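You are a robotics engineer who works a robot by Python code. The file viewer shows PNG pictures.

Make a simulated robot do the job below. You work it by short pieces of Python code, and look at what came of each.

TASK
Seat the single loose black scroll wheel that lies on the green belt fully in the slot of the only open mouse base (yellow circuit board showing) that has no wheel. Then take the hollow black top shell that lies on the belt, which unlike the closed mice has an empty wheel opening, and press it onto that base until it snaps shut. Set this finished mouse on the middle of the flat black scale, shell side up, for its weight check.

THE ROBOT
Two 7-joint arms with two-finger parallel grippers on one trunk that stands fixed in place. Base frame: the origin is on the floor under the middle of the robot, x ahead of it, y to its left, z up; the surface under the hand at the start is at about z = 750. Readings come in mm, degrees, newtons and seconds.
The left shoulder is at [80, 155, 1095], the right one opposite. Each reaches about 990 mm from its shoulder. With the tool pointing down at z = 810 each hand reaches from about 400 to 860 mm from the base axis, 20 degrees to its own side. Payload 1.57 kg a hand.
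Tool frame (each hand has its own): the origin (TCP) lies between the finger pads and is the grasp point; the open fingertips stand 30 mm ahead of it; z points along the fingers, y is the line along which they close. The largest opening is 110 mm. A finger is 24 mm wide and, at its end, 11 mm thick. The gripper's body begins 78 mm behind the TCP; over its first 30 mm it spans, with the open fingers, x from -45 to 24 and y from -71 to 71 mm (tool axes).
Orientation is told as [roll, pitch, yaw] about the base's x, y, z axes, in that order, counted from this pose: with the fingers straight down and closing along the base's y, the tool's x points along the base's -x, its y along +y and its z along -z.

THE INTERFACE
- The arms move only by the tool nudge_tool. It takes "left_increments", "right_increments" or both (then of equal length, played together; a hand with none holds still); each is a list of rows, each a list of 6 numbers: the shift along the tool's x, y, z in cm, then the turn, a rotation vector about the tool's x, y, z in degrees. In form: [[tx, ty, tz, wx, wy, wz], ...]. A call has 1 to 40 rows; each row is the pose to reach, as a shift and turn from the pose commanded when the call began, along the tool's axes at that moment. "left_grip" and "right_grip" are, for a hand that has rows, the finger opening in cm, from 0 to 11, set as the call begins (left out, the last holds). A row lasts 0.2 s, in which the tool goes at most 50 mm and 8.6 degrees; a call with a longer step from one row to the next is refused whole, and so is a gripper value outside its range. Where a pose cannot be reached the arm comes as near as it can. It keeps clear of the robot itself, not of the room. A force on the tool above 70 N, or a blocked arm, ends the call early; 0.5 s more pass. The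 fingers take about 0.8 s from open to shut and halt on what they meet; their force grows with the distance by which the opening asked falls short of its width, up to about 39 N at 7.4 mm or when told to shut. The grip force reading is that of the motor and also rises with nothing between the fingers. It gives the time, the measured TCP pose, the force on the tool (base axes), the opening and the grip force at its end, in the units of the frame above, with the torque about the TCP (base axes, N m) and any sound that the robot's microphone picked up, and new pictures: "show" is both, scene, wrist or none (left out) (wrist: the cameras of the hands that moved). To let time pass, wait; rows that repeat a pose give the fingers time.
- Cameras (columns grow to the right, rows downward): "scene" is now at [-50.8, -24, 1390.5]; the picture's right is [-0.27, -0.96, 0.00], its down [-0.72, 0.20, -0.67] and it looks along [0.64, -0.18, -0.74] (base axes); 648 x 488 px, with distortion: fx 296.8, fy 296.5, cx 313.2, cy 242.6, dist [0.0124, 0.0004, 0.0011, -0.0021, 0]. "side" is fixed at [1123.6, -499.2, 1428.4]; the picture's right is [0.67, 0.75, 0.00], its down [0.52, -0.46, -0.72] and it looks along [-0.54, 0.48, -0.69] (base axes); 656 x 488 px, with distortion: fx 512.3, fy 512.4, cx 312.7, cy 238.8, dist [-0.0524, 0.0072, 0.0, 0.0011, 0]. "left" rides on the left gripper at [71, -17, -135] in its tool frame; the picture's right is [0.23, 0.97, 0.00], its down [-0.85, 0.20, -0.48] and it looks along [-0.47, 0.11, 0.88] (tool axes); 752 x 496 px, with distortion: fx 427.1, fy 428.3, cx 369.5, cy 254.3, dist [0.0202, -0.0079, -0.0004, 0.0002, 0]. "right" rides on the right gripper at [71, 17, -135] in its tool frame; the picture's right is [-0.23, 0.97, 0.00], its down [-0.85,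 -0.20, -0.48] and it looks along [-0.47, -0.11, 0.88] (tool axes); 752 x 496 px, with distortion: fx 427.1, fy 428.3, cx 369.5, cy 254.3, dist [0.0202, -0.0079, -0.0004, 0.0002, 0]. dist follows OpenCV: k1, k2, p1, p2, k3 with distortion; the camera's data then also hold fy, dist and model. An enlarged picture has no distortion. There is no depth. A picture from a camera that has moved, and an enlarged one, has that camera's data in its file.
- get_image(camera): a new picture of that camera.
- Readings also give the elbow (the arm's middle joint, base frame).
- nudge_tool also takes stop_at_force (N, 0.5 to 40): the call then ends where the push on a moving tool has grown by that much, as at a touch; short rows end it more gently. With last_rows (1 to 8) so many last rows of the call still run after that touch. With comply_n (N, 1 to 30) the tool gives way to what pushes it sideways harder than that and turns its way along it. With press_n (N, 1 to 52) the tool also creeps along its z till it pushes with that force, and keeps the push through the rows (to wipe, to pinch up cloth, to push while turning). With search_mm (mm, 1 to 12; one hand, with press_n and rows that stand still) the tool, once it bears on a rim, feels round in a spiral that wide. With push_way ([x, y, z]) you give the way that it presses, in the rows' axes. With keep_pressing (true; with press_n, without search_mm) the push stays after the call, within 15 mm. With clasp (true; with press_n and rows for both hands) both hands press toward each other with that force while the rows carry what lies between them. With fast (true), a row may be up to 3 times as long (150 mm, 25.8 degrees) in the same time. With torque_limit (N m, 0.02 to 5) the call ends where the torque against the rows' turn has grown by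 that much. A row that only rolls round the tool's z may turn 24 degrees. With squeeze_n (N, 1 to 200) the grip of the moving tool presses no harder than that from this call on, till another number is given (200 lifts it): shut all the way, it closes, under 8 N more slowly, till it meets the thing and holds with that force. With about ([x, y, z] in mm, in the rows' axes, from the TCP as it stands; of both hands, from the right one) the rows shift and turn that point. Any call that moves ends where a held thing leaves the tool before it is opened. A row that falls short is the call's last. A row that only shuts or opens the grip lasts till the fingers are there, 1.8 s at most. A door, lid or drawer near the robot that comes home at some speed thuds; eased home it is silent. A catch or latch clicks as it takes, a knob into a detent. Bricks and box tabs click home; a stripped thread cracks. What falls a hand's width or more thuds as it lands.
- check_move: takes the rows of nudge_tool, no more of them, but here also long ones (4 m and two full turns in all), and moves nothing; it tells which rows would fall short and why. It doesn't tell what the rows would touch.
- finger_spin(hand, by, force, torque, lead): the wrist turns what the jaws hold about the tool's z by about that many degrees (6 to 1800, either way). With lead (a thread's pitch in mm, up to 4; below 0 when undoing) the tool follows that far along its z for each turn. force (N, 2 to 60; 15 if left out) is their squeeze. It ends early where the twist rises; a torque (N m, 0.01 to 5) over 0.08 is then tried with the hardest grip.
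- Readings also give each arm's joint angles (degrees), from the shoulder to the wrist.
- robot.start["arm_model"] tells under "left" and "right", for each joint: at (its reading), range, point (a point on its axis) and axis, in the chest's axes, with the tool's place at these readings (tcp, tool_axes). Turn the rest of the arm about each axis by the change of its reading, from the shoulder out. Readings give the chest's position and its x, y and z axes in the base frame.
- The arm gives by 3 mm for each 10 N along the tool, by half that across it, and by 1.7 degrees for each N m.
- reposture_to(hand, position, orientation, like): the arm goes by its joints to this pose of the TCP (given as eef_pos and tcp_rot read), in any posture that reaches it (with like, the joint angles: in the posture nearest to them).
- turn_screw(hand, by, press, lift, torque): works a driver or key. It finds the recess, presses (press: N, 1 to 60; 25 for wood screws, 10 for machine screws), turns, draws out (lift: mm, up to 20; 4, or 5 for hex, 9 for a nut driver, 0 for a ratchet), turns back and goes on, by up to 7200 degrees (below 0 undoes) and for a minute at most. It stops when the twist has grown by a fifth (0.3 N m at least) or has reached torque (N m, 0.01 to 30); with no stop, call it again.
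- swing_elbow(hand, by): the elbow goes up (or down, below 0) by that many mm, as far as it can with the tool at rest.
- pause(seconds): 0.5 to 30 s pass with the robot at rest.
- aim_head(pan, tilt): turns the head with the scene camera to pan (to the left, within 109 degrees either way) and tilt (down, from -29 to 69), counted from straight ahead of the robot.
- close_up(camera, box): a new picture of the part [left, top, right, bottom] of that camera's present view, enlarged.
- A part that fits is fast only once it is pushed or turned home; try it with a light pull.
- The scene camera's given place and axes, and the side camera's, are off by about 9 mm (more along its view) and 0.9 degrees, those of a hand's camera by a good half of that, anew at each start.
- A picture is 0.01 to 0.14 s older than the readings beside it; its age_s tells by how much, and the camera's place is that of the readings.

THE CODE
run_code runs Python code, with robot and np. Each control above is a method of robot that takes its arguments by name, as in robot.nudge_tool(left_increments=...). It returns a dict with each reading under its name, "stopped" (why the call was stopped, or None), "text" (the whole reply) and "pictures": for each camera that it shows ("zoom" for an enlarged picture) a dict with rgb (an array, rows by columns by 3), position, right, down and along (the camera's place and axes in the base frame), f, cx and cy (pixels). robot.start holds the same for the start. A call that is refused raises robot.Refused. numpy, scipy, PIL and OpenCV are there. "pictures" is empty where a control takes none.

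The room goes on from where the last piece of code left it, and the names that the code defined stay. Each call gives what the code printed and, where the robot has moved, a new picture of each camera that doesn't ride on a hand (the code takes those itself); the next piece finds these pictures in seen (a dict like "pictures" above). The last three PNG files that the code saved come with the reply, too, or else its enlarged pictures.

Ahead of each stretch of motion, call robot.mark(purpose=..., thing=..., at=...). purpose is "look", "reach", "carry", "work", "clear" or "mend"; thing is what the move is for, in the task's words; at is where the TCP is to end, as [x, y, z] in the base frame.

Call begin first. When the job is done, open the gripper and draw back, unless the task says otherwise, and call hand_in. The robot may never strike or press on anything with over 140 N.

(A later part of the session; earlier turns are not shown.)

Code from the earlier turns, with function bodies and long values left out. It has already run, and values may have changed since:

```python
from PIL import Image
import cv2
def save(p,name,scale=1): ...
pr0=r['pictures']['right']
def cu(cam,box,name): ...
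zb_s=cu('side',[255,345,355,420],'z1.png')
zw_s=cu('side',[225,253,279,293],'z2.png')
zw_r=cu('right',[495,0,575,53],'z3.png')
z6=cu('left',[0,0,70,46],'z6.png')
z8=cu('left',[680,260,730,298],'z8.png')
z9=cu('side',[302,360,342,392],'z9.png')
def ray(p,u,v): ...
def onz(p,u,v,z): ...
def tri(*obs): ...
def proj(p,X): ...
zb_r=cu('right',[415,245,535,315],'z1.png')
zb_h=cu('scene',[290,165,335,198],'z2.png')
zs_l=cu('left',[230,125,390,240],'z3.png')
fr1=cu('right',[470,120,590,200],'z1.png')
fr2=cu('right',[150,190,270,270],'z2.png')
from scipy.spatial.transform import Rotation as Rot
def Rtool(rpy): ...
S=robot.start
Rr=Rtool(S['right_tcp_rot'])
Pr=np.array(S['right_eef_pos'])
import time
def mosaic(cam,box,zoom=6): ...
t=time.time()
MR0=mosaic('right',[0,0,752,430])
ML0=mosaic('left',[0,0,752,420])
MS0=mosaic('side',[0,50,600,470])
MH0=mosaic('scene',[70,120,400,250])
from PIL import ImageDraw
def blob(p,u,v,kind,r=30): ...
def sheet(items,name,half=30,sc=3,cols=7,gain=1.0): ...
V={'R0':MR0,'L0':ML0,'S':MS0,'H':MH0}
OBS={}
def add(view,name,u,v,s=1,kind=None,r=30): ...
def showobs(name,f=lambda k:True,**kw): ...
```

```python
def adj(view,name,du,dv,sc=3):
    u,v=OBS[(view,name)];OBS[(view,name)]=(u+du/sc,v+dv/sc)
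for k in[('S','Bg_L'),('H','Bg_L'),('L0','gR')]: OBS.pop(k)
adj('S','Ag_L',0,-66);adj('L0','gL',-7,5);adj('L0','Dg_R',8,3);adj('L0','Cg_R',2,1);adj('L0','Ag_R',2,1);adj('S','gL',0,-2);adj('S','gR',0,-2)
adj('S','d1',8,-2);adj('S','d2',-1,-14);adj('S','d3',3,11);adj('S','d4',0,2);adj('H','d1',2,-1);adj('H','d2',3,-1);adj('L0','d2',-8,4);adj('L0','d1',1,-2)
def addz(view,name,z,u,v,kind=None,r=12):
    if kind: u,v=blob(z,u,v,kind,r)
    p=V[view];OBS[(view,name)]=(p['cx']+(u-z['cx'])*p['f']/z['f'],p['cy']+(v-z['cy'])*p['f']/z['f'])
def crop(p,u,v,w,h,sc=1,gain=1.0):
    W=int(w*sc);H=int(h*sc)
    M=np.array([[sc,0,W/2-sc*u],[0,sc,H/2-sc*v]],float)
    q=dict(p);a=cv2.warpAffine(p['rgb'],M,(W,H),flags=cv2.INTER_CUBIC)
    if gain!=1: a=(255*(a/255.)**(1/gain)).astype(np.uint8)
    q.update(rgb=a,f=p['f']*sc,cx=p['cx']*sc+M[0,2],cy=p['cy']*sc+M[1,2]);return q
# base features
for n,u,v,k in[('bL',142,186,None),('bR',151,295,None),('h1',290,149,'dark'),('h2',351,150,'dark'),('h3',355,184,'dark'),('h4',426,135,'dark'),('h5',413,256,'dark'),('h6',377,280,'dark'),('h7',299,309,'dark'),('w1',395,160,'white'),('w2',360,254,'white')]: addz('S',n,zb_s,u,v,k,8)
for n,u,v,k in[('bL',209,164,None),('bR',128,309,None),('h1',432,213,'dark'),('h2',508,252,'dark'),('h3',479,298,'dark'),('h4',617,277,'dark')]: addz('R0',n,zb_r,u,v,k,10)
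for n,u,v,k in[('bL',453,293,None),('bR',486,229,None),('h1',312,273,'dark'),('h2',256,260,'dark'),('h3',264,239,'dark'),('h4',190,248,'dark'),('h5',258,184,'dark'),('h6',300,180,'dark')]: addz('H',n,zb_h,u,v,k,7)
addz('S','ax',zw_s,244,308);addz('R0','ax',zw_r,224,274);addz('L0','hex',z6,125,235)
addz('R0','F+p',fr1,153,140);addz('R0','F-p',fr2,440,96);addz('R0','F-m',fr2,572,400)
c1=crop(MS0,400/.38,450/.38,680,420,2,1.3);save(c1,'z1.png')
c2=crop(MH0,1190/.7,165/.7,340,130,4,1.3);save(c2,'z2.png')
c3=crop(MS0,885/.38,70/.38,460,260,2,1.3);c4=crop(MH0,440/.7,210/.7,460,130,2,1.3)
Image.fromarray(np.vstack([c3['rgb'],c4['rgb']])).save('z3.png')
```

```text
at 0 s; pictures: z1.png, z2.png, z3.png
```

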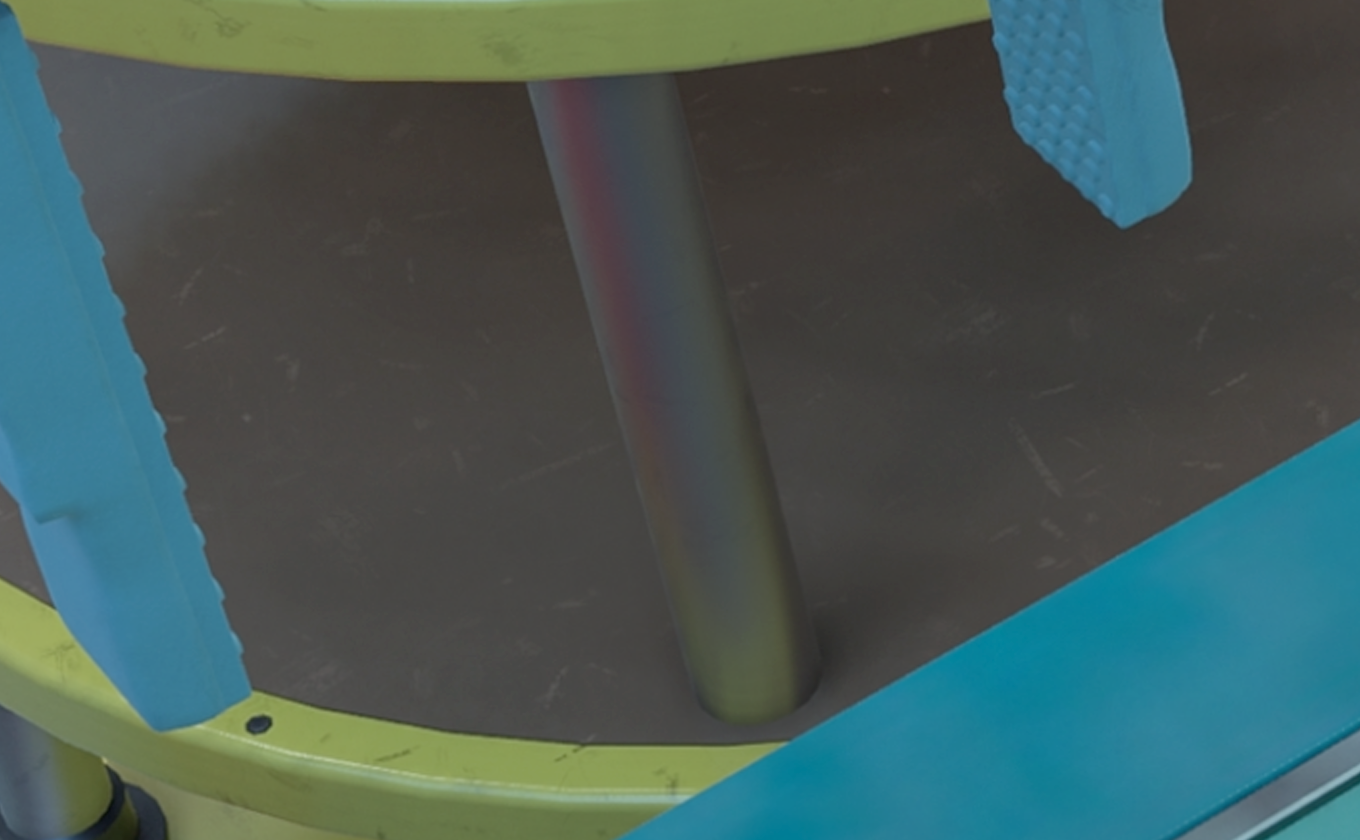

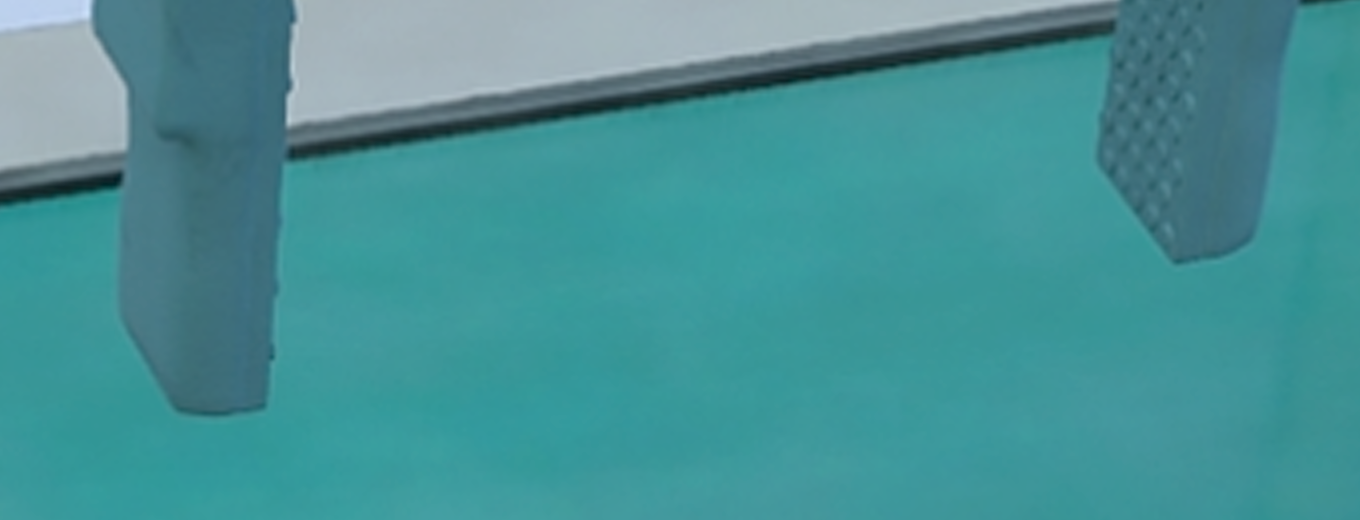

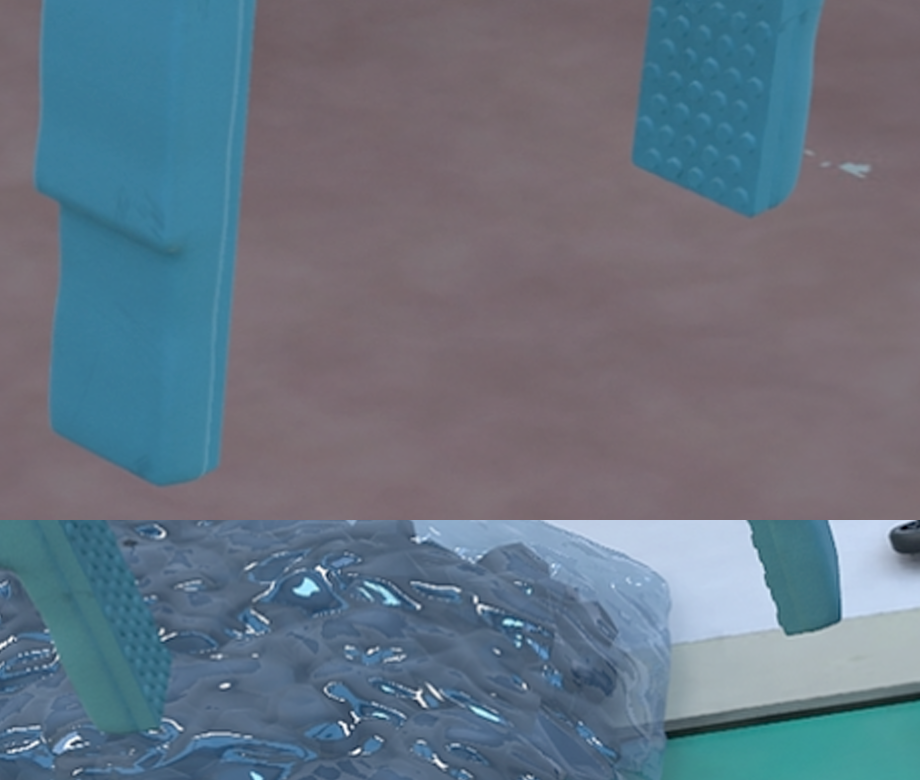

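```python
for n,u,v in[('F+p',1016,128),('F+m',1122,228),('F-m',251,697)]: addz('S',n,c1,u,v)
for n,u,v in[('F+p',267,408),('F-p',1174,264),('F-m',1098,163)]: addz('H',n,c2,u,v)
for n,u,v in[('G+p',632,165),('G+m',752,217),('G-m',219,469)]: addz('S',n,c3,u,v)
for n,u,v in[('G+p',160,209),('G-p',787,115)]: addz('H',n,c4,u,v)
for n,u,v in[('G-p',414,292),('G+p',916,405),('G+m',878,488)]: add('L0',n,u,v,.3)
# DPI buttons of closed mice / shell
for n,u,v in[('m1',726,365),('m2',545,462),('m3',294,437)]: add('R0',n,u,v,.3)
for n,u,v in[('m1',516,662),('m2',413,776),('m3',212,846),('sh',907,402)]: add('S',n,u,v,.38)
addz('L0','sh',zs_l,355,343)
showobs('z1.png',f=lambda k:k[1][0] in 'FGmbhsw' ,half=25,sc=3,cols=9,gain=1.3)
```

```text
at 0 s; pictures: z1.png
```

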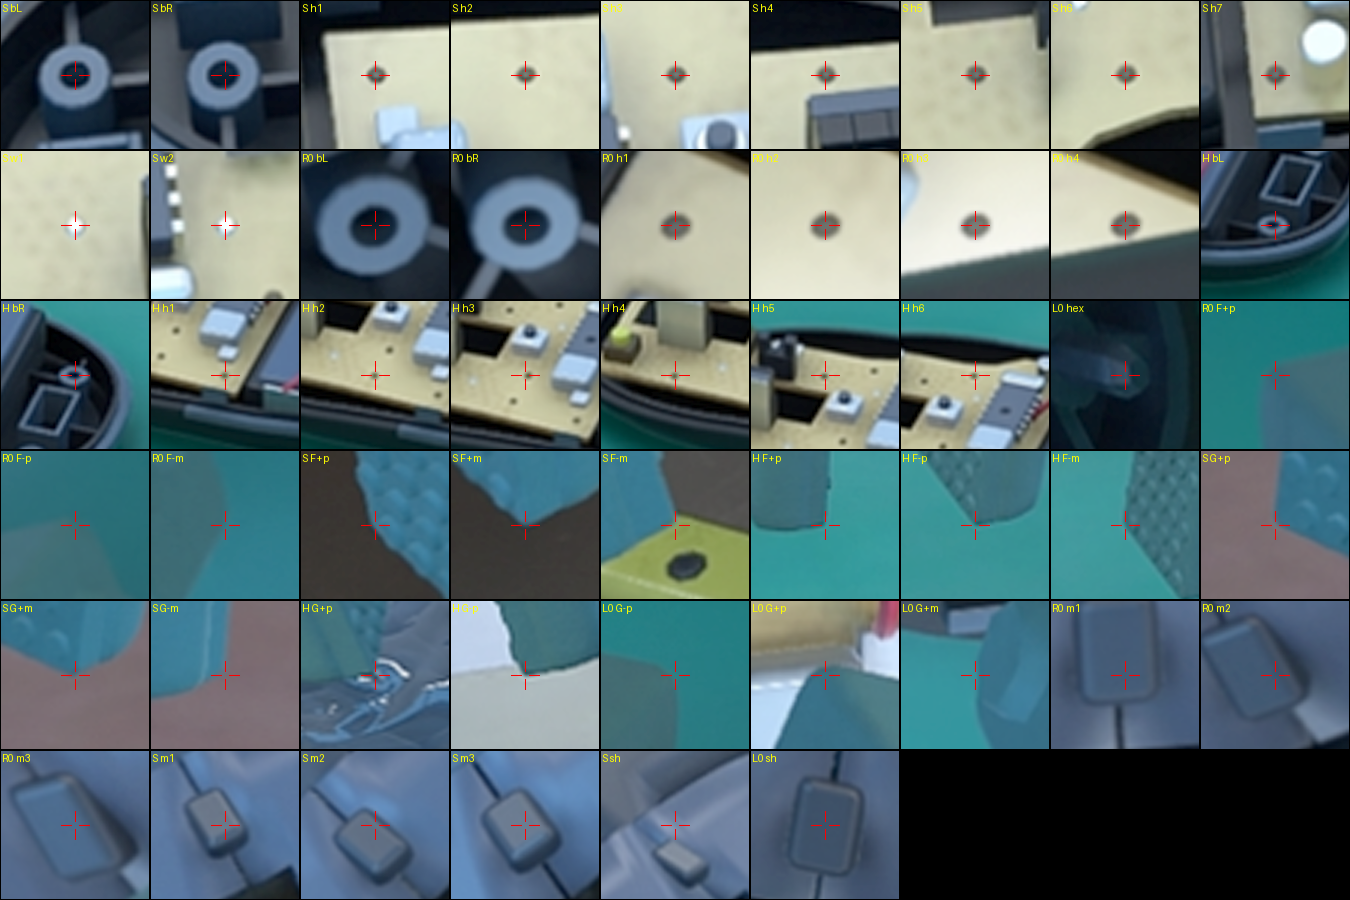

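```python
adj('R0','m1',-10,-28);adj('R0','m2',-28,-8);adj('R0','m3',-10,4);adj('S','m1',-10,-10);adj('S','m2',-5,13);adj('S','m3',-7,-2);adj('S','sh',5,31)
adj('L0','G-p',-5,-3);adj('L0','G+p',0,-6);adj('L0','G+m',10,50)
from scipy.optimize import least_squares
def camR(p):
    M=np.column_stack([p['right'],p['down'],p['along']]);U,_,Vt=np.linalg.svd(M);return U@Vt
Rl=Rtool(S['left_tcp_rot']);Pl=np.array(S['left_eef_pos'])
HAND={'R0':(Pr,Rr),'L0':(Pl,Rl)}
def fing(n,P,R,gap): return P+R@np.array([11.5 if n[2]=='p' else -11.5,(gap/2+0.6)*(1 if n[1]=='+' else -1),30])
FIX={}
for n in['+p','+m','-p','-m']:
    FIX['F'+n]=fing('F'+n,Pr,Rr,110.2);FIX['G'+n]=fing('G'+n,Pl,Rl,110.1)
def BA0():
    views=['R0','L0','S','H']
    names=sorted({n for v,n in OBS if sum((w,n) in OBS for w in views)>1 or n in FIX})
    X0=[FIX[n] if n in FIX else tri(*[(V[w],*OBS[(w,n)]) for w in views if (w,n) in OBS])[0] for n in names]
    def cams(x):
        C={}
        for i,w in enumerate(views):
            R=camR(V[w])@Rot.from_rotvec(np.radians(x[6*i+3:6*i+6])).as_matrix()
            q={k:V[w][k] for k in('f','cx','cy','rgb')};q.update(position=V[w]['position']+x[6*i:6*i+3],right=R[:,0],down=R[:,1],along=R[:,2]);C[w]=q
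        return C
    def res(x):
        C=cams(x);X=dict(zip(names,x[24:].reshape(-1,3)));r=[]
        for (w,n),uv in OBS.items():
            if n in X and w in views: r+=list((proj(C[w],X[n])-uv)/((5 if w in('R0','L0') else 2.5) if n in FIX else 1))
        for i,w in enumerate(views):
            s=1 if w in'SH' else .6
            r+=list(x[6*i:6*i+3]/(7*s))+list(x[6*i+3:6*i+6]/(.7*s))
        for n in FIX:
            if n in X: r+=list((X[n]-FIX[n])/1.5)
        zs=np.array([X[n][2] for n in names if n[0]=='c']);r+=list((zs-zs.mean())/.3)
        zs=np.array([X[n][2] for n in names if 'g' in n]);r+=list((zs-zs.mean())/.4)
        return np.array(r)
    s=least_squares(res,np.r_[np.zeros(24),np.ravel(X0)],loss='soft_l1')
    return cams(s.x),dict(zip(names,s.x[24:].reshape(-1,3))),s
C,X,s=BA0()
print(s.x[:24].reshape(4,6),s.cost)
for n in X: print(n,X[n],(X[n]-FIX[n]) if n in FIX else '',[ (w,np.round(proj(C[w],X[n])-OBS[(w,n)],1).tolist()) for w in C if (w,n) in OBS])
```

```text
[[10.79  2.89 -1.1  -0.34 -0.17  0.04]
 [ 2.6   1.71 -7.85  0.14 -0.1  -0.29]
 [ 1.43 -2.44  3.68 -0.08 -0.48 -0.23]
 [ 1.72 11.08  7.71  0.68 -0.03  0.04]] 10.047773517635152
Ag_L [708.22 322.98 765.04]  [('S', [0.0, -0.1]), ('H', [0.1, -0.0])]
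Ag_R [719.62 293.75 764.97]  [('L0', [-0.1, -0.1]), ('S', [0.3, -0.5]), ('H', [0.2, 0.0])]
Bg_R [755.95 450.56 765.08]  [('S', [-0.1, 0.1]), ('H', [-0.1, -0.0])]
Cg_R [698.13 518.44 765.21]  [('L0', [0.0, -0.2]), ('S', [0.2, 0.3])]
Dg_R [788.03 598.4  765.  ]  [('L0', [-0.0, 0.1]), ('S', [-0.1, -0.1])]
F+m [ 636.03 -262.23  943.37] [-0.27  0.07  0.31] [('S', [0.1, 0.3])]
F+p [ 612.9  -261.83  943.34] [-0.4   0.47  0.2 ] [('R0', [-1.3, -0.2]), ('S', [0.8, -0.2]), ('H', [-0.3, -0.5])]
F-m [ 636.64 -373.94  943.27] [ 0.34 -0.24  0.21] [('R0', [-0.6, -1.3]), ('S', [0.5, 0.3]), ('H', [-0.3, -1.5])]
F-p [ 613.15 -374.01  943.09] [-0.15 -0.31 -0.05] [('R0', [0.6, -0.1]), ('H', [0.6, -0.4])]
G+m [ 602.78  187.7  1013.98] [0.18 0.1  0.12] [('L0', [-0.5, -0.9]), ('S', [0.7, -0.4])]
G+p [ 579.23  187.69 1013.52] [-0.37  0.08 -0.42] [('L0', [-0.3, 0.6]), ('S', [-0.1, -0.5]), ('H', [-0.0, 0.4])]
G-m [ 602.68   76.18 1013.38] [ 0.08 -0.13 -0.28] [('S', [0.0, -0.2])]
G-p [ 579.22   75.52 1013.86] [-0.38 -0.79  0.12] [('L0', [0.4, 0.4]), ('H', [-0.0, 0.1])]
ax [ 593.36 -196.61  760.76]  [('R0', [0.1, 0.0]), ('S', [-0.2, 0.1])]
bL [ 778.12 -273.09  758.8 ]  [('R0', [-0.2, -0.1]), ('S', [0.1, -0.1]), ('H', [-0.7, -0.2])]
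bR [ 801.29 -288.96  758.71]  [('R0', [0.3, 0.0]), ('S', [-0.5, 0.2]), ('H', [-0.3, -0.0])]
c1 [ 563.3  -526.03  750.35]  [('R0', [-0.1, 0.1]), ('S', [0.1, -0.1])]
c2 [ 563.32 -433.26  750.4 ]  [('R0', [-0.0, 0.0]), ('S', [0.1, -0.0])]
c3 [ 562.78 -383.28  750.4 ]  [('R0', [-0.0, 0.0]), ('S', [0.1, -0.0])]
c4 [ 562.64 -261.26  750.43]  [('R0', [0.1, -0.0]), ('S', [-0.1, 0.1]), ('H', [0.1, 0.0])]
c5 [ 562.35 -173.11  750.42]  [('S', [-0.1, 0.1]), ('H', [-0.1, 0.0])]
c6 [ 562.43 -142.34  750.42]  [('S', [-0.0, 0.1]), ('H', [-0.1, 0.1])]
c7 [562.06 -96.11 750.39]  [('L0', [-0.0, 0.0]), ('S', [-0.1, -0.0]), ('H', [-0.2, 0.0])]
c8 [561.68  62.46 750.45]  [('L0', [0.1, -0.0]), ('S', [-0.1, 0.2])]
d1 [840.24  47.13 767.57]  [('L0', [-0.1, -0.1]), ('S', [0.0, 0.0]), ('H', [-0.2, -0.1])]
d2 [843.19  23.21 767.66]  [('L0', [0.2, 0.1]), ('S', [-0.1, -0.1]), ('H', [0.6, 0.1])]
d3 [899.92  54.44 767.83]  [('S', [-0.0, 0.0]), ('H', [-0.0, -0.0])]
d4 [902.95  30.73 767.63]  [('S', [-0.2, 0.1]), ('H', [-0.5, -0.2])]
gL [ 821.68 -206.42  765.01]  [('L0', [-0.1, -0.1]), ('S', [0.2, -0.0]), ('H', [-0.1, -0.1])]
gR [ 847.44 -224.07  765.13]  [('S', [0.1, 0.0]), ('H', [0.3, 0.3])]
h1 [ 793.72 -241.47  759.84]  [('R0', [-0.1, 0.0]), ('S', [0.2, -0.1]), ('H', [-0.0, 0.1])]
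h2 [ 803.33 -231.01  759.82]  [('R0', [-0.1, 0.0]), ('S', [0.1, -0.1]), ('H', [0.0, 0.1])]
h3 [ 810.76 -236.07  759.79]  [('R0', [-0.0, -0.0]), ('S', [0.3, -0.1]), ('H', [1.2, 0.2])]
h4 [ 811.85 -215.04  759.88]  [('R0', [-0.1, 0.0]), ('S', [0.2, -0.2]), ('H', [0.0, 0.1])]
h5 [ 833.53 -238.4   759.87]  [('S', [0.0, -0.0]), ('H', [0.1, 0.0])]
h6 [ 832.55 -248.66  759.82]  [('S', [0.0, -0.0]), ('H', [0.1, 0.0])]
m1 [ 693.61 -302.    782.99]  [('R0', [0.2, 0.0]), ('S', [-0.4, 0.2])]
m2 [ 723.71 -397.89  782.9 ]  [('R0', [0.2, 0.0]), ('S', [-0.4, 0.1])]
m3 [ 684.28 -509.47  782.83]  [('R0', [-0.0, -0.0]), ('S', [0.1, 0.0])]
sh [692.1   90.11 774.45]  [('L0', [0.1, 0.2]), ('S', [-0.4, 0.1])]
at 0 s; pictures: none, as the robot has not moved
```

```python
CORR={'side':s.x[12:18].copy(),'scene':s.x[18:24].copy(),'left':s.x[6:12].copy(),'right0':s.x[0:6].copy()}
def fixcam(p,cam):
    c=CORR[cam];R=camR(p)@Rot.from_rotvec(np.radians(c[3:])).as_matrix()
    q=dict(p);q.update(position=np.array(p['position'])+c[:3],right=R[:,0],down=R[:,1],along=R[:,2]);return q
XW=dict(X)
gm=(X['gL']+X['gR'])/2;bm=(X['bL']+X['bR'])/2
print('heading',np.degrees(np.arctan2(*(gm-bm)[1::-1])),np.degrees(np.arctan2(*(X['gL']-X['gR'])[1::-1]))-90,np.degrees(np.arctan2(*(X['bL']-X['bR'])[1::-1]))-90,np.linalg.norm((gm-bm)[:2]))
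def ortho(p,c,hd,z,w,h,sc,gain=1.0,grid=None):
    # image right = heading direction, up = its left
    a=np.radians(hd);ex=np.array([np.cos(a),np.sin(a),0]);ey=np.array([-np.sin(a),np.cos(a),0])
    W=int(w*sc);H=int(h*sc);src=np.float32([[0,0],[W,0],[W,H],[0,H]])
    dst=np.float32([proj(p,np.array([c[0],c[1],z])+ex*(u-W/2)/sc-ey*(v-H/2)/sc) for u,v in src])
    im=cv2.warpPerspective(p['rgb'],cv2.getPerspectiveTransform(src,dst),(W,H),flags=cv2.INTER_CUBIC|cv2.WARP_INVERSE_MAP)
    return (255*(im/255.)**(1/gain)).astype(np.uint8)
Image.fromarray(ortho(C['S'],(875,-35),7,767.6,240,240,3,1.2)).save('z1.png')
zh=fixcam(cu('scene',[298,172,314,186],'tmp.png'),'scene');zh=crop(zh,324,244,324,244,3,1.5);save(zh,'z2.png')
zs=crop(fixcam(z9,'side'),360,240,360,400,2.2,1.6);save(zs,'z3.png')
```

```text
heading 55.70718574386484 55.57819323484378 55.592684708956114 79.61512487439884
at 0 s; pictures: tmp.png, z2.png, z3.png
```

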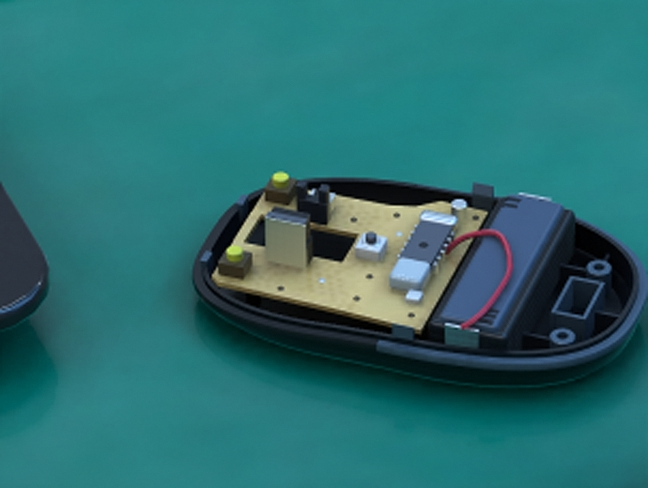

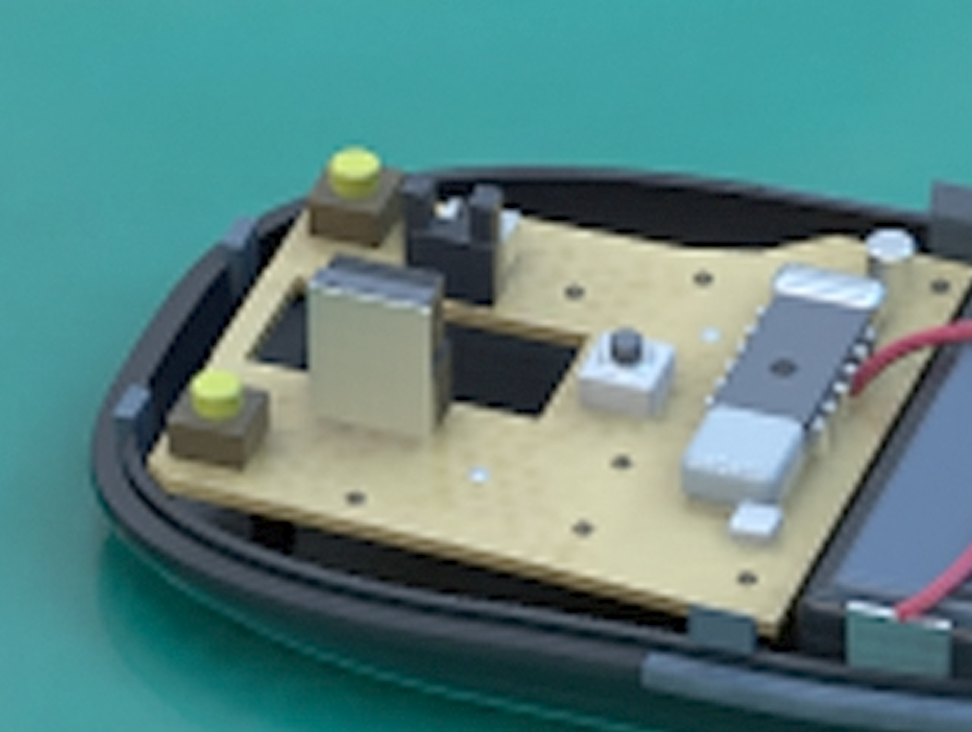

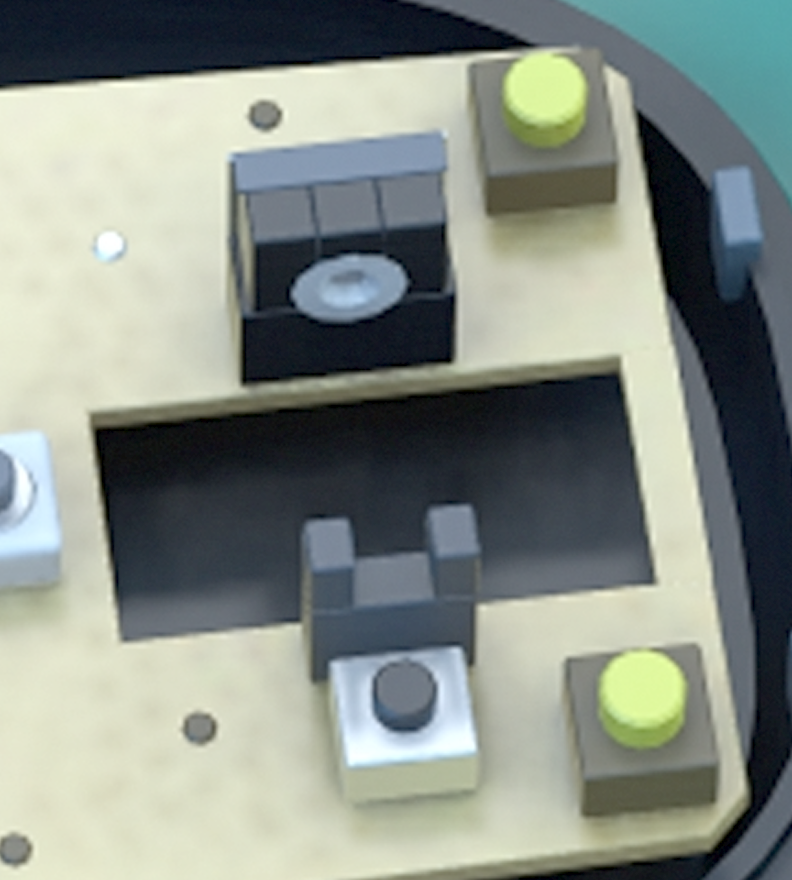

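```python
HD=55.6
def frame(hd):
    a=np.radians(hd);return np.array([[np.cos(a),-np.sin(a),0],[np.sin(a),np.cos(a),0],[0,0,1]])
RB=frame(HD);OB=np.array([*((gm+bm)/2)[:2],750.])
def loc(P): return RB.T@(P-OB)
print('OB',OB)
for n in['gL','gR','bL','bR']: print(n,loc(X[n]))
for n,a,b in[('prongF top',(452,530),(420,186)),('prongB top',(329,545),(486,195)),('enc outer F',(444,133),(310,283)),('enc outer B',(231,155),(430,305)),('enc inner F',(446,222),(337,256)),('enc inner B',(252,243),(443,273)),('fork floor',(392,579),(451,233))]:
    P,e=tri((zs,*a),(zh,*b));print(n,loc(P),np.round(e,2))
for n,a in[('slot',(90,412)),('slot',(620,357)),('slot',(657,582)),('slot',(121,641)),('enc foot',(243,384)),('enc foot',(455,362)),('fork foot',(312,682)),('fork foot',(475,663))]:
    print(n,loc(onz(zs,*a,759.83)))
def onplane(p,u,v,P0,n):
    o,d=ray(p,u,v);return o+d*((P0-o)@n)/(d@n)
ye=loc(onz(zs,243,384,759.83))[1]
for n,a in[('hub',(349,288)),('step',(245,317)),('top',(252,243)),('top',(317,236)),('top',(383,229)),('top',(446,222))]:
    print(n,loc(onplane(zs,*a,OB+RB[:,1]*ye,RB[:,1])))
Image.fromarray(ortho(C['S'],(875,-35),7,767.6,240,240,3,1.2)).save('z1.png')
ws=crop(fixcam(zw_s,'side'),315,262,180,180,4,1.8);wr=crop(fixcam(zw_r,'right0'),365,230,360,360,2,1.8)
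wh=crop(C['H'],1014/.7,437/.7,60,60,12,1.8);wl=crop(fixcam(z6,'left'),120,210,360,360,2,2.2)
Image.fromarray(np.hstack([ws['rgb'],wr['rgb']])).save('z2.png');Image.fromarray(np.hstack([wh['rgb'],wl['rgb']])).save('z3.png')
```

```text
OB [ 812.13 -248.13  750.  ]
gL [39.81 15.69 15.01]
gR [ 39.8  -15.54  15.13]
bL [-39.81  13.97   8.8 ]
bR [-39.81 -14.12   8.71]
prongF top [31.88 -9.03 19.03] [0.06 0.06]
prongB top [26.37 -9.23 19.27] [0.02 0.02]
enc outer F [34.07  9.53 21.78] [0.03 0.03]
enc outer B [24.26  9.46 21.93] [0.05 0.05]
enc inner F [33.52  5.11 21.48] [0.07 0.07]
enc inner B [24.73  4.96 21.76] [0.04 0.04]
fork floor [29.28 -8.93 15.29] [0. 0.]
slot [17.23  4.44  9.83]
slot [41.7   4.34  9.83]
slot [41.7  -7.31  9.83]
slot [17.2  -7.35  9.83]
enc foot [24.36  5.03  9.83]
enc foot [34.16  5.    9.83]
fork foot [ 25.5  -10.44   9.83]
fork foot [ 32.94 -10.38   9.83]
hub [29.18  5.03 16.99]
step [24.42  5.03 15.48]
top [24.7   5.03 21.61]
top [27.67  5.03 21.62]
top [30.69  5.03 21.62]
top [33.57  5.03 21.64]
at 0 s; pictures: z1.png, z2.png, z3.png
```

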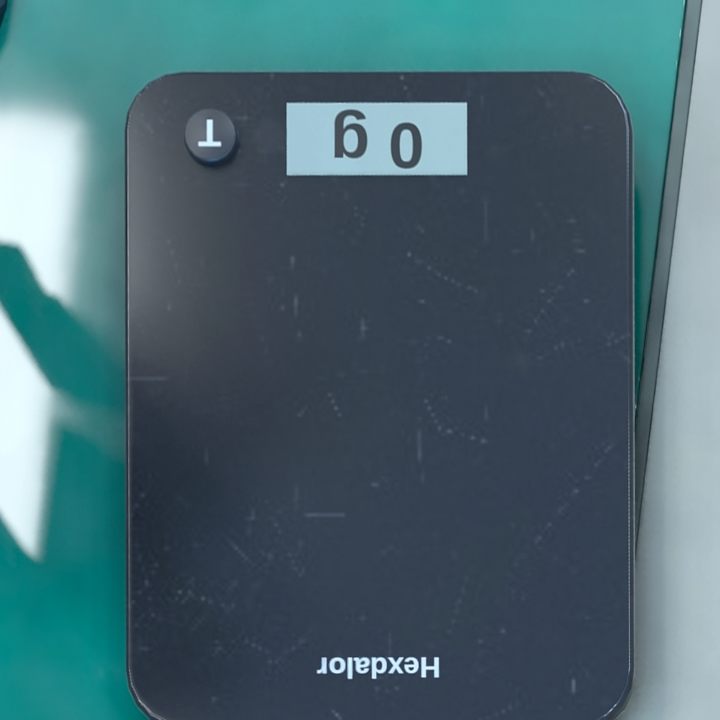

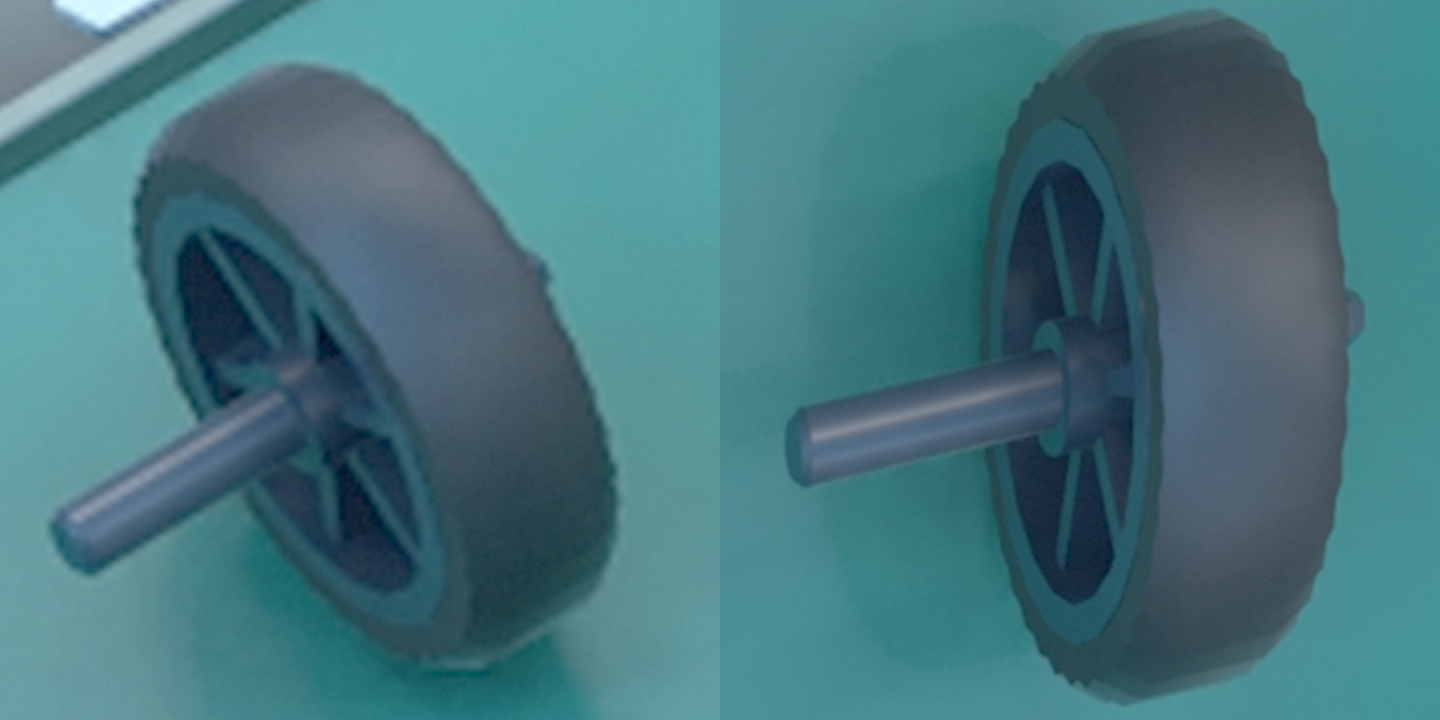

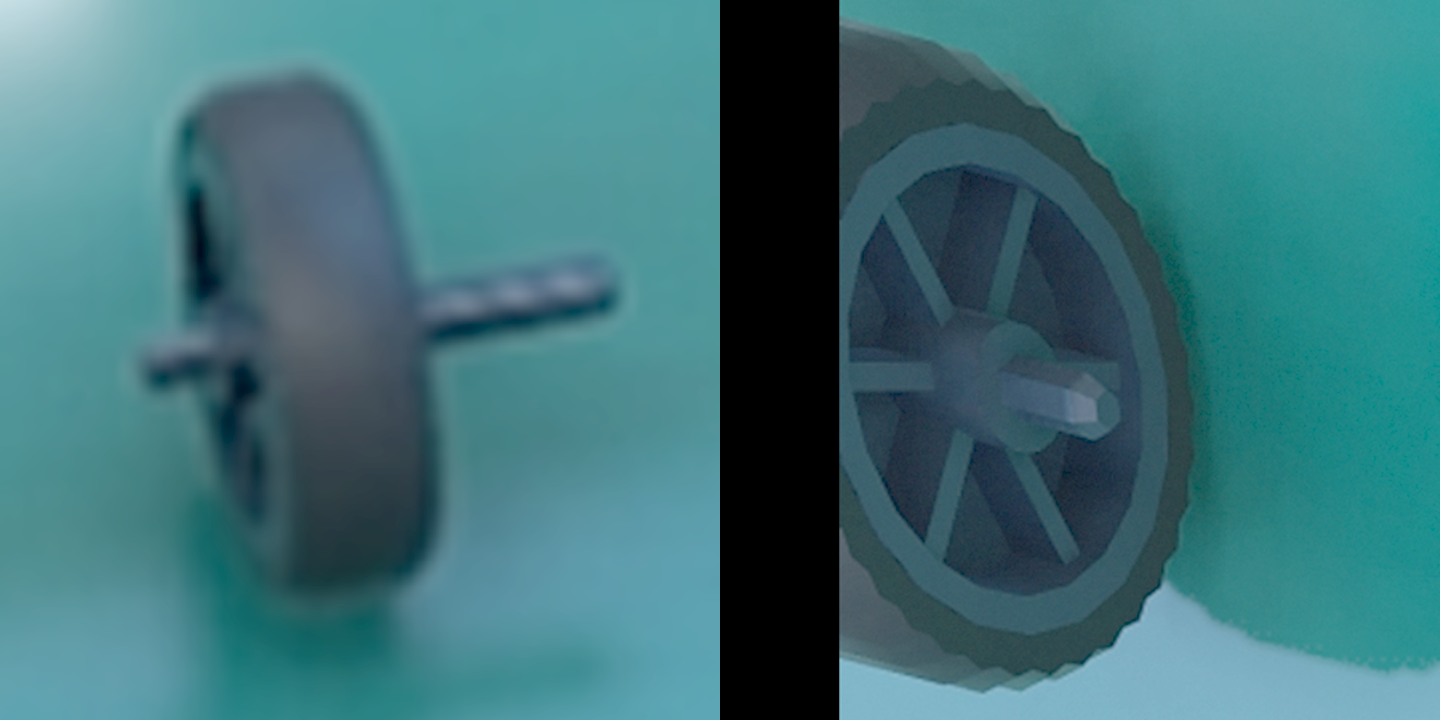

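```python
A,e=tri((ws,72,546),(wr,797-720,448),(wh,618,281));print('long tip',A,e)
Hx,e=tri((wl,1107-720,409),(wh,148,366),(wr,1358-720,315));print('hex tip',Hx,e)
ax=(Hx-A);L=np.linalg.norm(ax);ax/=L;print('len',L,ax,'yaw',np.degrees(np.arctan2(ax[1],ax[0]))-90)
def along(p,u,v):
    o,d=ray(p,u,v);t=np.linalg.lstsq(np.column_stack([ax,-d]),o-A,rcond=None)[0];return t[0]
print('hub face long',along(wr,1052-720,388),along(ws,283,413),'hub face hex',along(wl,1020-720,386))
print('wheel face long',along(wr,(1061+1076)/2-720,(118+643)/2),'hex',along(wl,(968+1028)/2-720,(124+633)/2))
t1=along(wr,(1061+1076)/2-720,(118+643)/2);t2=along(wl,(968+1028)/2-720,(124+633)/2)
WC=A+ax*(t1+t2)/2;print('centre',WC,(t1+t2)/2,t2-t1)
for uv in[(1058-720,72),(1077-720,686),(1158-720,350)]: print('r',np.linalg.norm(onplane(wr,*uv,A+ax*t1,ax)-(A+ax*t1)))
def circ(c,a,r,n=72):
    a=a/np.linalg.norm(a);u=np.cross(a,[0.1,0.2,1]);u/=np.linalg.norm(u);v=np.cross(a,u)
    return [c+r*(np.cos(t)*u+np.sin(t)*v) for t in np.linspace(0,2*np.pi,n)]
def draw(p,lines,col=(255,0,0)):
    im=np.ascontiguousarray(p['rgb'].copy())
    for l in lines:
        cv2.polylines(im,[np.int32(np.round(16*np.array([proj(p,x) for x in l])))],False,col,1,cv2.LINE_AA,4)
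    q=dict(p);q['rgb']=im;return q
def wheel(c,a): return [circ(c-3.5*a,a,11.3),circ(c+3.5*a,a,11.3),circ(c,a,12),circ(c-14*a,a,1.4),circ(c+8*a,a,1),[c-14*a,c+8*a]]
Image.fromarray(np.hstack([draw(p,wheel(WC,ax))['rgb'] for p in(ws,wr)])).save('z2.png')
# seated wheel in base C
RC=None
gR=X['Cg_R'];gL=onz(C['S'],*OBS[('S','Cg_L')],765.1);hd=np.degrees(np.arctan2(*(gL-gR)[1::-1]))-90;RC=frame(hd);OC=(gL+gR)/2-RC@[39.8,0,15.05]
q=crop(fixcam(z8,'left'),330,270,400,340,2,1.8)
save(draw(q,wheel(OC+RC@[29.2,0,16.9],RC[:,1])),'z3.png')
```

```text
long tip [ 593.33 -196.9   760.92] [0.17137652392559943, 0.1926142361217303, 0.33299363238817775]
hex tip [ 593.54 -175.97  760.85] [0.26500880952119493, 0.36748811886194865, 0.23249483665246834]
len 20.93766585095816 [ 0.01  1.   -0.  ] yaw -0.5713468425680617
hub face long 9.751879660887013 9.660073551558758 hub face hex 18.032097761073928
wheel face long 10.376268079507232 hex 17.230828952320735
centre [ 593.47 -183.1   760.87] 13.803548515913985 6.854560872813503
r 10.456464593611944
r 10.640557423956153
r 10.005325412482943
at 0 s; pictures: z2.png, z3.png
```

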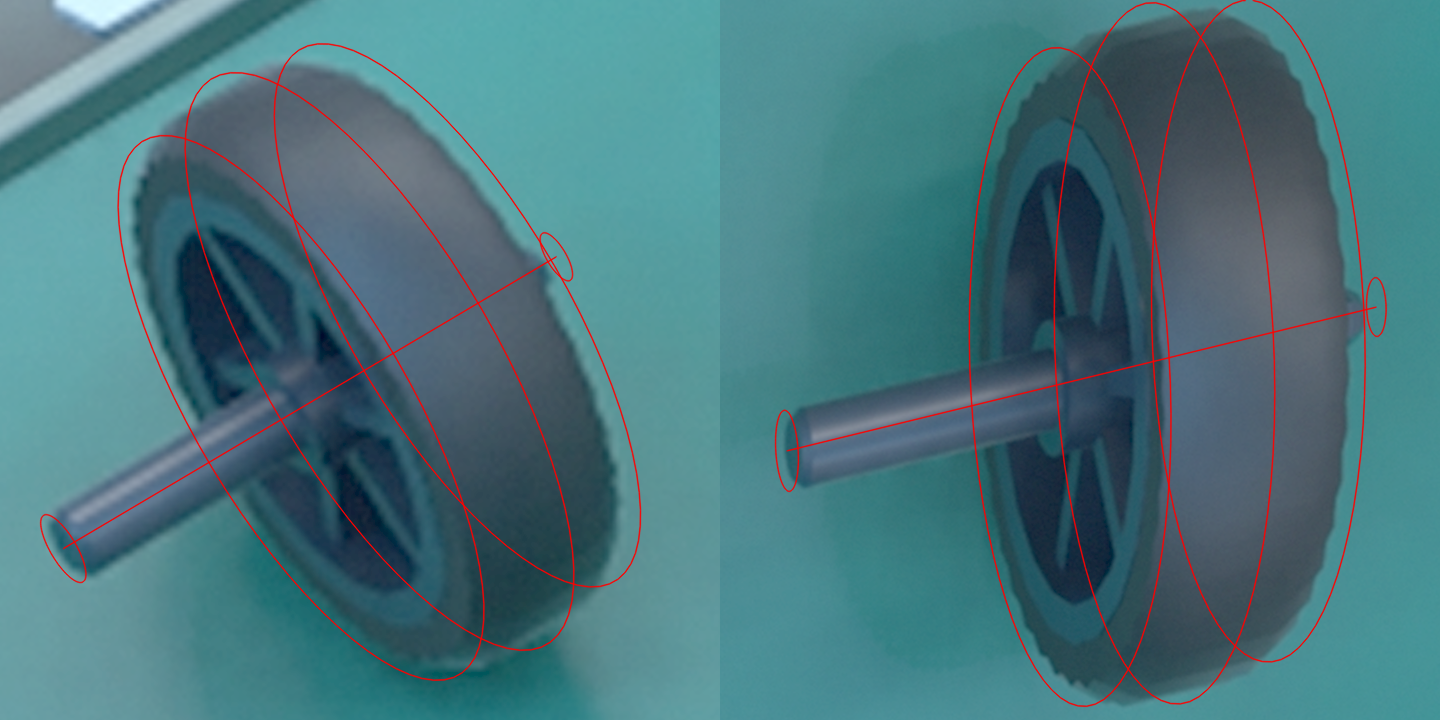

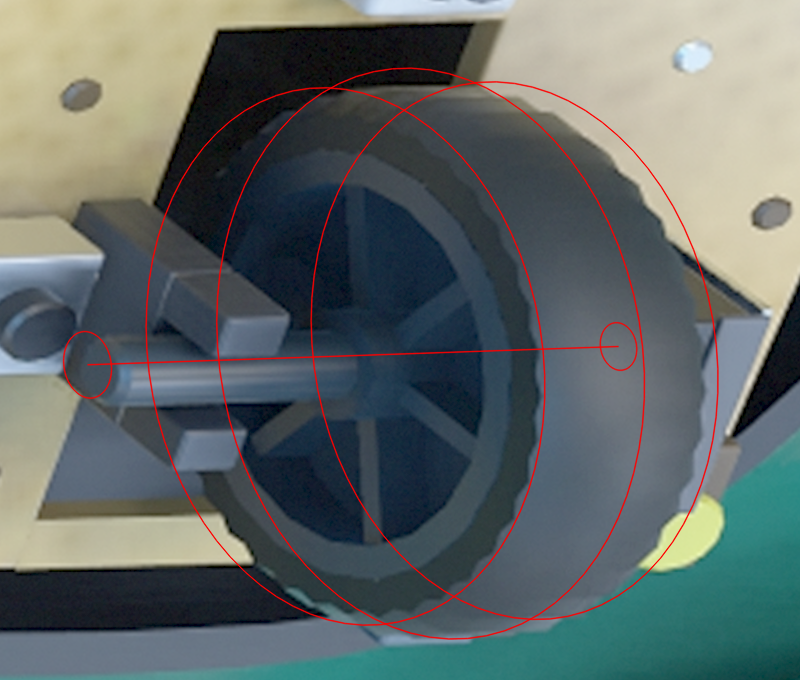

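```python
def wheel(c,a): return [circ(c-3.45*a,a,10.3),circ(c+3.45*a,a,10.3),circ(c,a,11),circ(c-13.5*a,a,1.4),circ(c+7.0*a,a,1),[c-13.8*a,c+7.15*a]]
ST=dict(S)
def pose(h='right'): return np.array(ST[h+'_eef_pos'],float),Rtool(ST[h+'_tcp_rot'])
def row(P0,R0_,P,R): return list(R0_.T@(np.array(P,float)-P0)/10)+list(np.degrees(Rot.from_matrix(R0_.T@R).as_rotvec()))
def chk(wps,h='right'):
    P0,R0_=pose(h);r=robot.check_move(**{h+'_increments':[[float(x) for x in row(P0,R0_,P,Rtool(a) if np.ndim(a)==1 else a)] for P,a in wps]});print(r['text']);return r
SEAT=OB+RB@[29.2,0,16.9];print(SEAT)
r=chk([((593.5,-183,825),(0,0,0)),((593.5,-183,797),(0,0,0)),((593.5,-183,850),(0,0,0)),((829,-224,850),(0,0,55.6)),((831,-226,825),(0,0,55.6)),((831,-226,802),(0,0,55.6))])
print(r.keys())
r=chk([((675,90,850),(0,0,5)),((675,90,783),(0,0,5)),((675,90,850),(0,0,5)),((812,-248,840),(0,0,55.6)),((812,-248,790),(0,0,55.6))])
r=chk([((812,-248,790),(0,0,55.6)),((812,-248,830),(0,0,55.6)),((883,-49,830),(0,0,55.6)),((883,-49,802),(0,0,55.6))])
```

```text
[ 828.63 -224.04  766.9 ]
right hand would fall short: row 4, 5, 6 (row 4: the arm is stretched; short by 5.0 mm and 1.0 degrees; no clear posture reaches the last pose from here; it does with the tool turned by [-17.0, -25.0, 0.0] degrees about the base axes)
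dict_keys(['stopped', 'text', 'right hand would fall short', 'pictures'])
every row is in reach
right hand would fall short: row 3, 4 (row 3: the arm is stretched; short by 171.0 mm and 0.0 degrees; no clear posture reaches the last pose from here; it does with the tool turned by [6.0, -29.0, 0.0] degrees about the base axes)
at 0 s; pictures: scene, side
```

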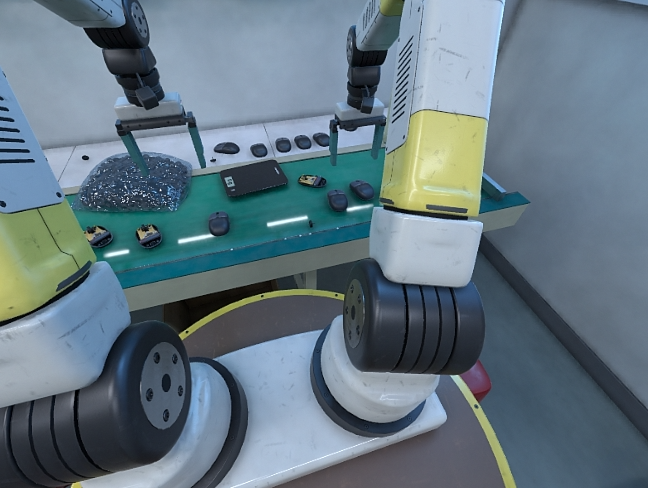

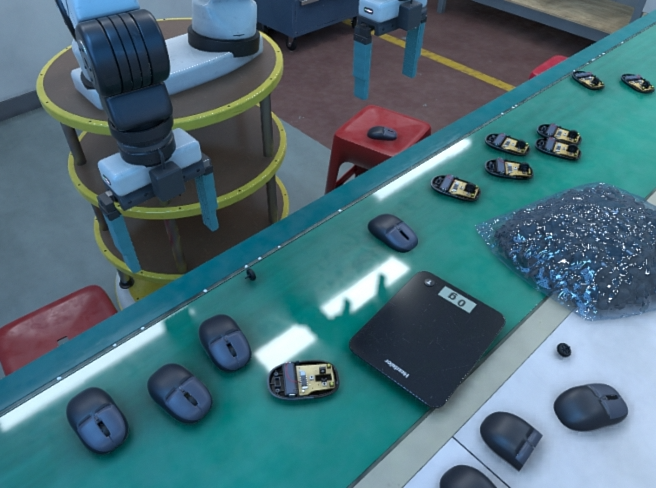

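```python
def ok(wps,h='right'):
    P0,R0_=pose(h);r=robot.check_move(**{h+'_increments':[[float(x) for x in row(P0,R0_,P,Rtool(a))] for P,a in wps]});return 'every row' in r['text']
for th in(4,6,8,10,12,15,20):
    lo,hi=-20,60
    for i in range(6):
        m=(lo+hi)/2;a=(0,-th,55.6);R=Rtool(a);P=SEAT+RB@[0,-2.8,0]-R[:,2]*36+np.array([m,0,0])
        if ok([((700,-200,850),(0,-th,25)),(P+[0,0,25],a),(P,a)]): lo=m
        else: hi=m
    print(th,lo,R[:,2])
```

```text
4 2.5 [ 0.04  0.06 -1.  ]
6 7.5 [ 0.06  0.09 -0.99]
8 11.25 [ 0.08  0.11 -0.99]
10 15.0 [ 0.1   0.14 -0.98]
12 20.0 [ 0.12  0.17 -0.98]
15 25.0 [ 0.15  0.21 -0.97]
20 33.75 [ 0.19  0.28 -0.94]
at 0 s; pictures: scene, side
```

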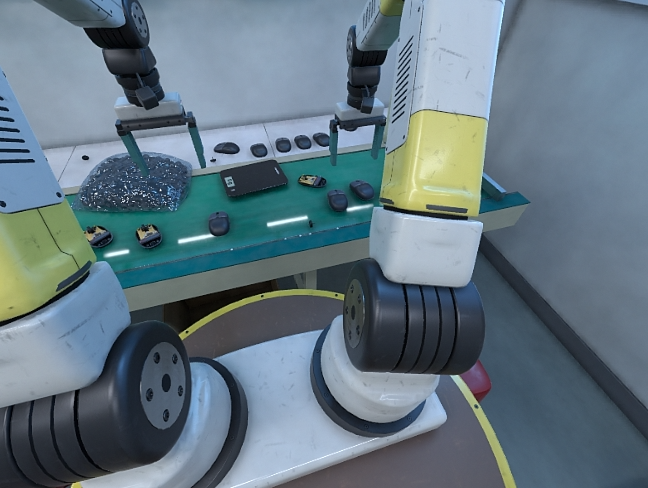

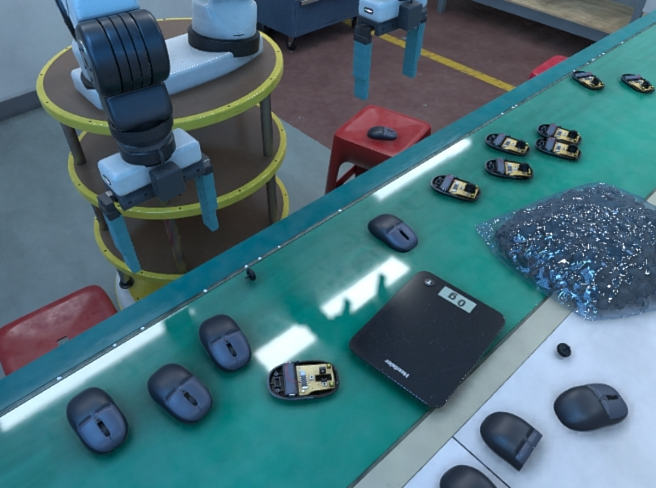

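```python
from scipy.interpolate import CubicSpline, PchipInterpolator
from scipy.spatial.transform import Slerp
LOG=[]
def traj(P0,Ra,wps,v=32,w=6.5,nmin=3,n=None):
    Ps=[np.array(P0,float)]+[np.array(p,float) for p,_ in wps]
    Rs=Rot.from_matrix([Ra]+[Rtool(a) if np.ndim(a)==1 else a for _,a in wps])
    d=[max(np.linalg.norm(Ps[i+1]-Ps[i])/v,np.degrees((Rs[i].inv()*Rs[i+1]).magnitude())/w,1e-3) for i in range(len(wps))]
    T=np.r_[0,np.cumsum(d)]
    if n is None: n=int(min(40,max(nmin,np.ceil(T[-1]*1.5))))
    u=np.arange(1,n+1)/n;u=(3*u**2-2*u**3)*T[-1];u=np.minimum(u,T[-1])
    f=PchipInterpolator(T,np.array(Ps));sl=Slerp(T,Rs)
    return [(f(x),sl(x).as_matrix()) for x in u]
def upd(r,h='right',quiet=False):
    ST.update({k:v for k,v in r.items() if k!='pictures'});LOG.append({k:v for k,v in r.items() if k!='pictures'})
    if not quiet: print('\n'.join(l for l in r['text'].split('\n') if not l.startswith(('left_' if h=='right' else 'zzz','chest','head'))))
    return r
def go(wps,grip=None,v=32,w=6.5,nmin=3,n=None,hold=0,**kw):
    P0,Ra=pose();rows=[[float(x) for x in row(P0,Ra,P,R)] for P,R in traj(P0,Ra,wps,v,w,nmin,n)]
    rows+= [rows[-1]]*hold
    c=robot.check_move(right_increments=rows)
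    if 'every row' not in c['text']: print('NOT MOVED',c['text']);return None
    if grip is not None: kw['right_grip']=grip
    return upd(robot.nudge_tool(right_increments=rows,**kw))
robot.mark(purpose='reach',thing='loose black scroll wheel',at=[593.5,-183.1,797.2])
r=go([((596,-192,870),(0,0,-0.6)),((593.5,-183.1,820),(0,0,-0.6))],grip=3.0)
def shot(cam,P,zoom=6,size=None):
    b=robot.get_image(camera=cam)['pictures'][cam];H,W=b['rgb'].shape[:2]
    u,v=proj(fixcam(b,cam) if cam in CORR else fixhand(b),P);w=W/zoom;h=H/zoom
    l=int(np.clip(u-w/2,0,W-w));t=int(np.clip(v-h/2,0,H-h))
    z=robot.close_up(camera=cam,box=[l,t,int(l+w),int(t+h)])['pictures']['zoom']
    q=fixcam(z,cam) if cam in CORR else fixhand(z);q['raw']={k:z[k] for k in('position','right','down','along')};q['hand']=pose();return q
HE_t=Rr.T@(C['R0']['position']-Pr);HE_R=Rr.T@camR(C['R0'])
def fixhand(p):
    P,R=pose();M=R@HE_R;q=dict(p);q.update(position=P+R@HE_t,right=M[:,0],down=M[:,1],along=M[:,2]);return q
b=robot.get_image(camera='right')['pictures']['right'];save(b,'z1.png')
P,R=pose();print(HE_t,R.T@(b['position']-P),np.degrees(Rot.from_matrix((Rr.T@camR(pr0))@(R.T@camR(b)).T).as_rotvec()))
```

```text
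time: 3.2
right_eef_pos: [591.2, -181.5, 819.6]
right_tcp_rot: [-0.1, -0.1, -0.5]
right_ft_force: [-0.4, -0.2, 0.2]
right_torque: [0.01, -0.01, 0.0]
right_finger_gap: 29.8
right_grasp_force: 0.0
right_joint angles: [0.8, 43.9, -3.4, 106.0, -14.0, 30.0, 9.4]
right_elbow: [382.2, -201.7, 1348.8]
right joints allow a turn about the tool's z of: [230.0, -220.0]
[  63.98   19.49 -134.48] [  70.41   16.45 -135.95] [-0.22 -0.05 -0.08]
at 3 s; pictures: scene, side, z1.png
```

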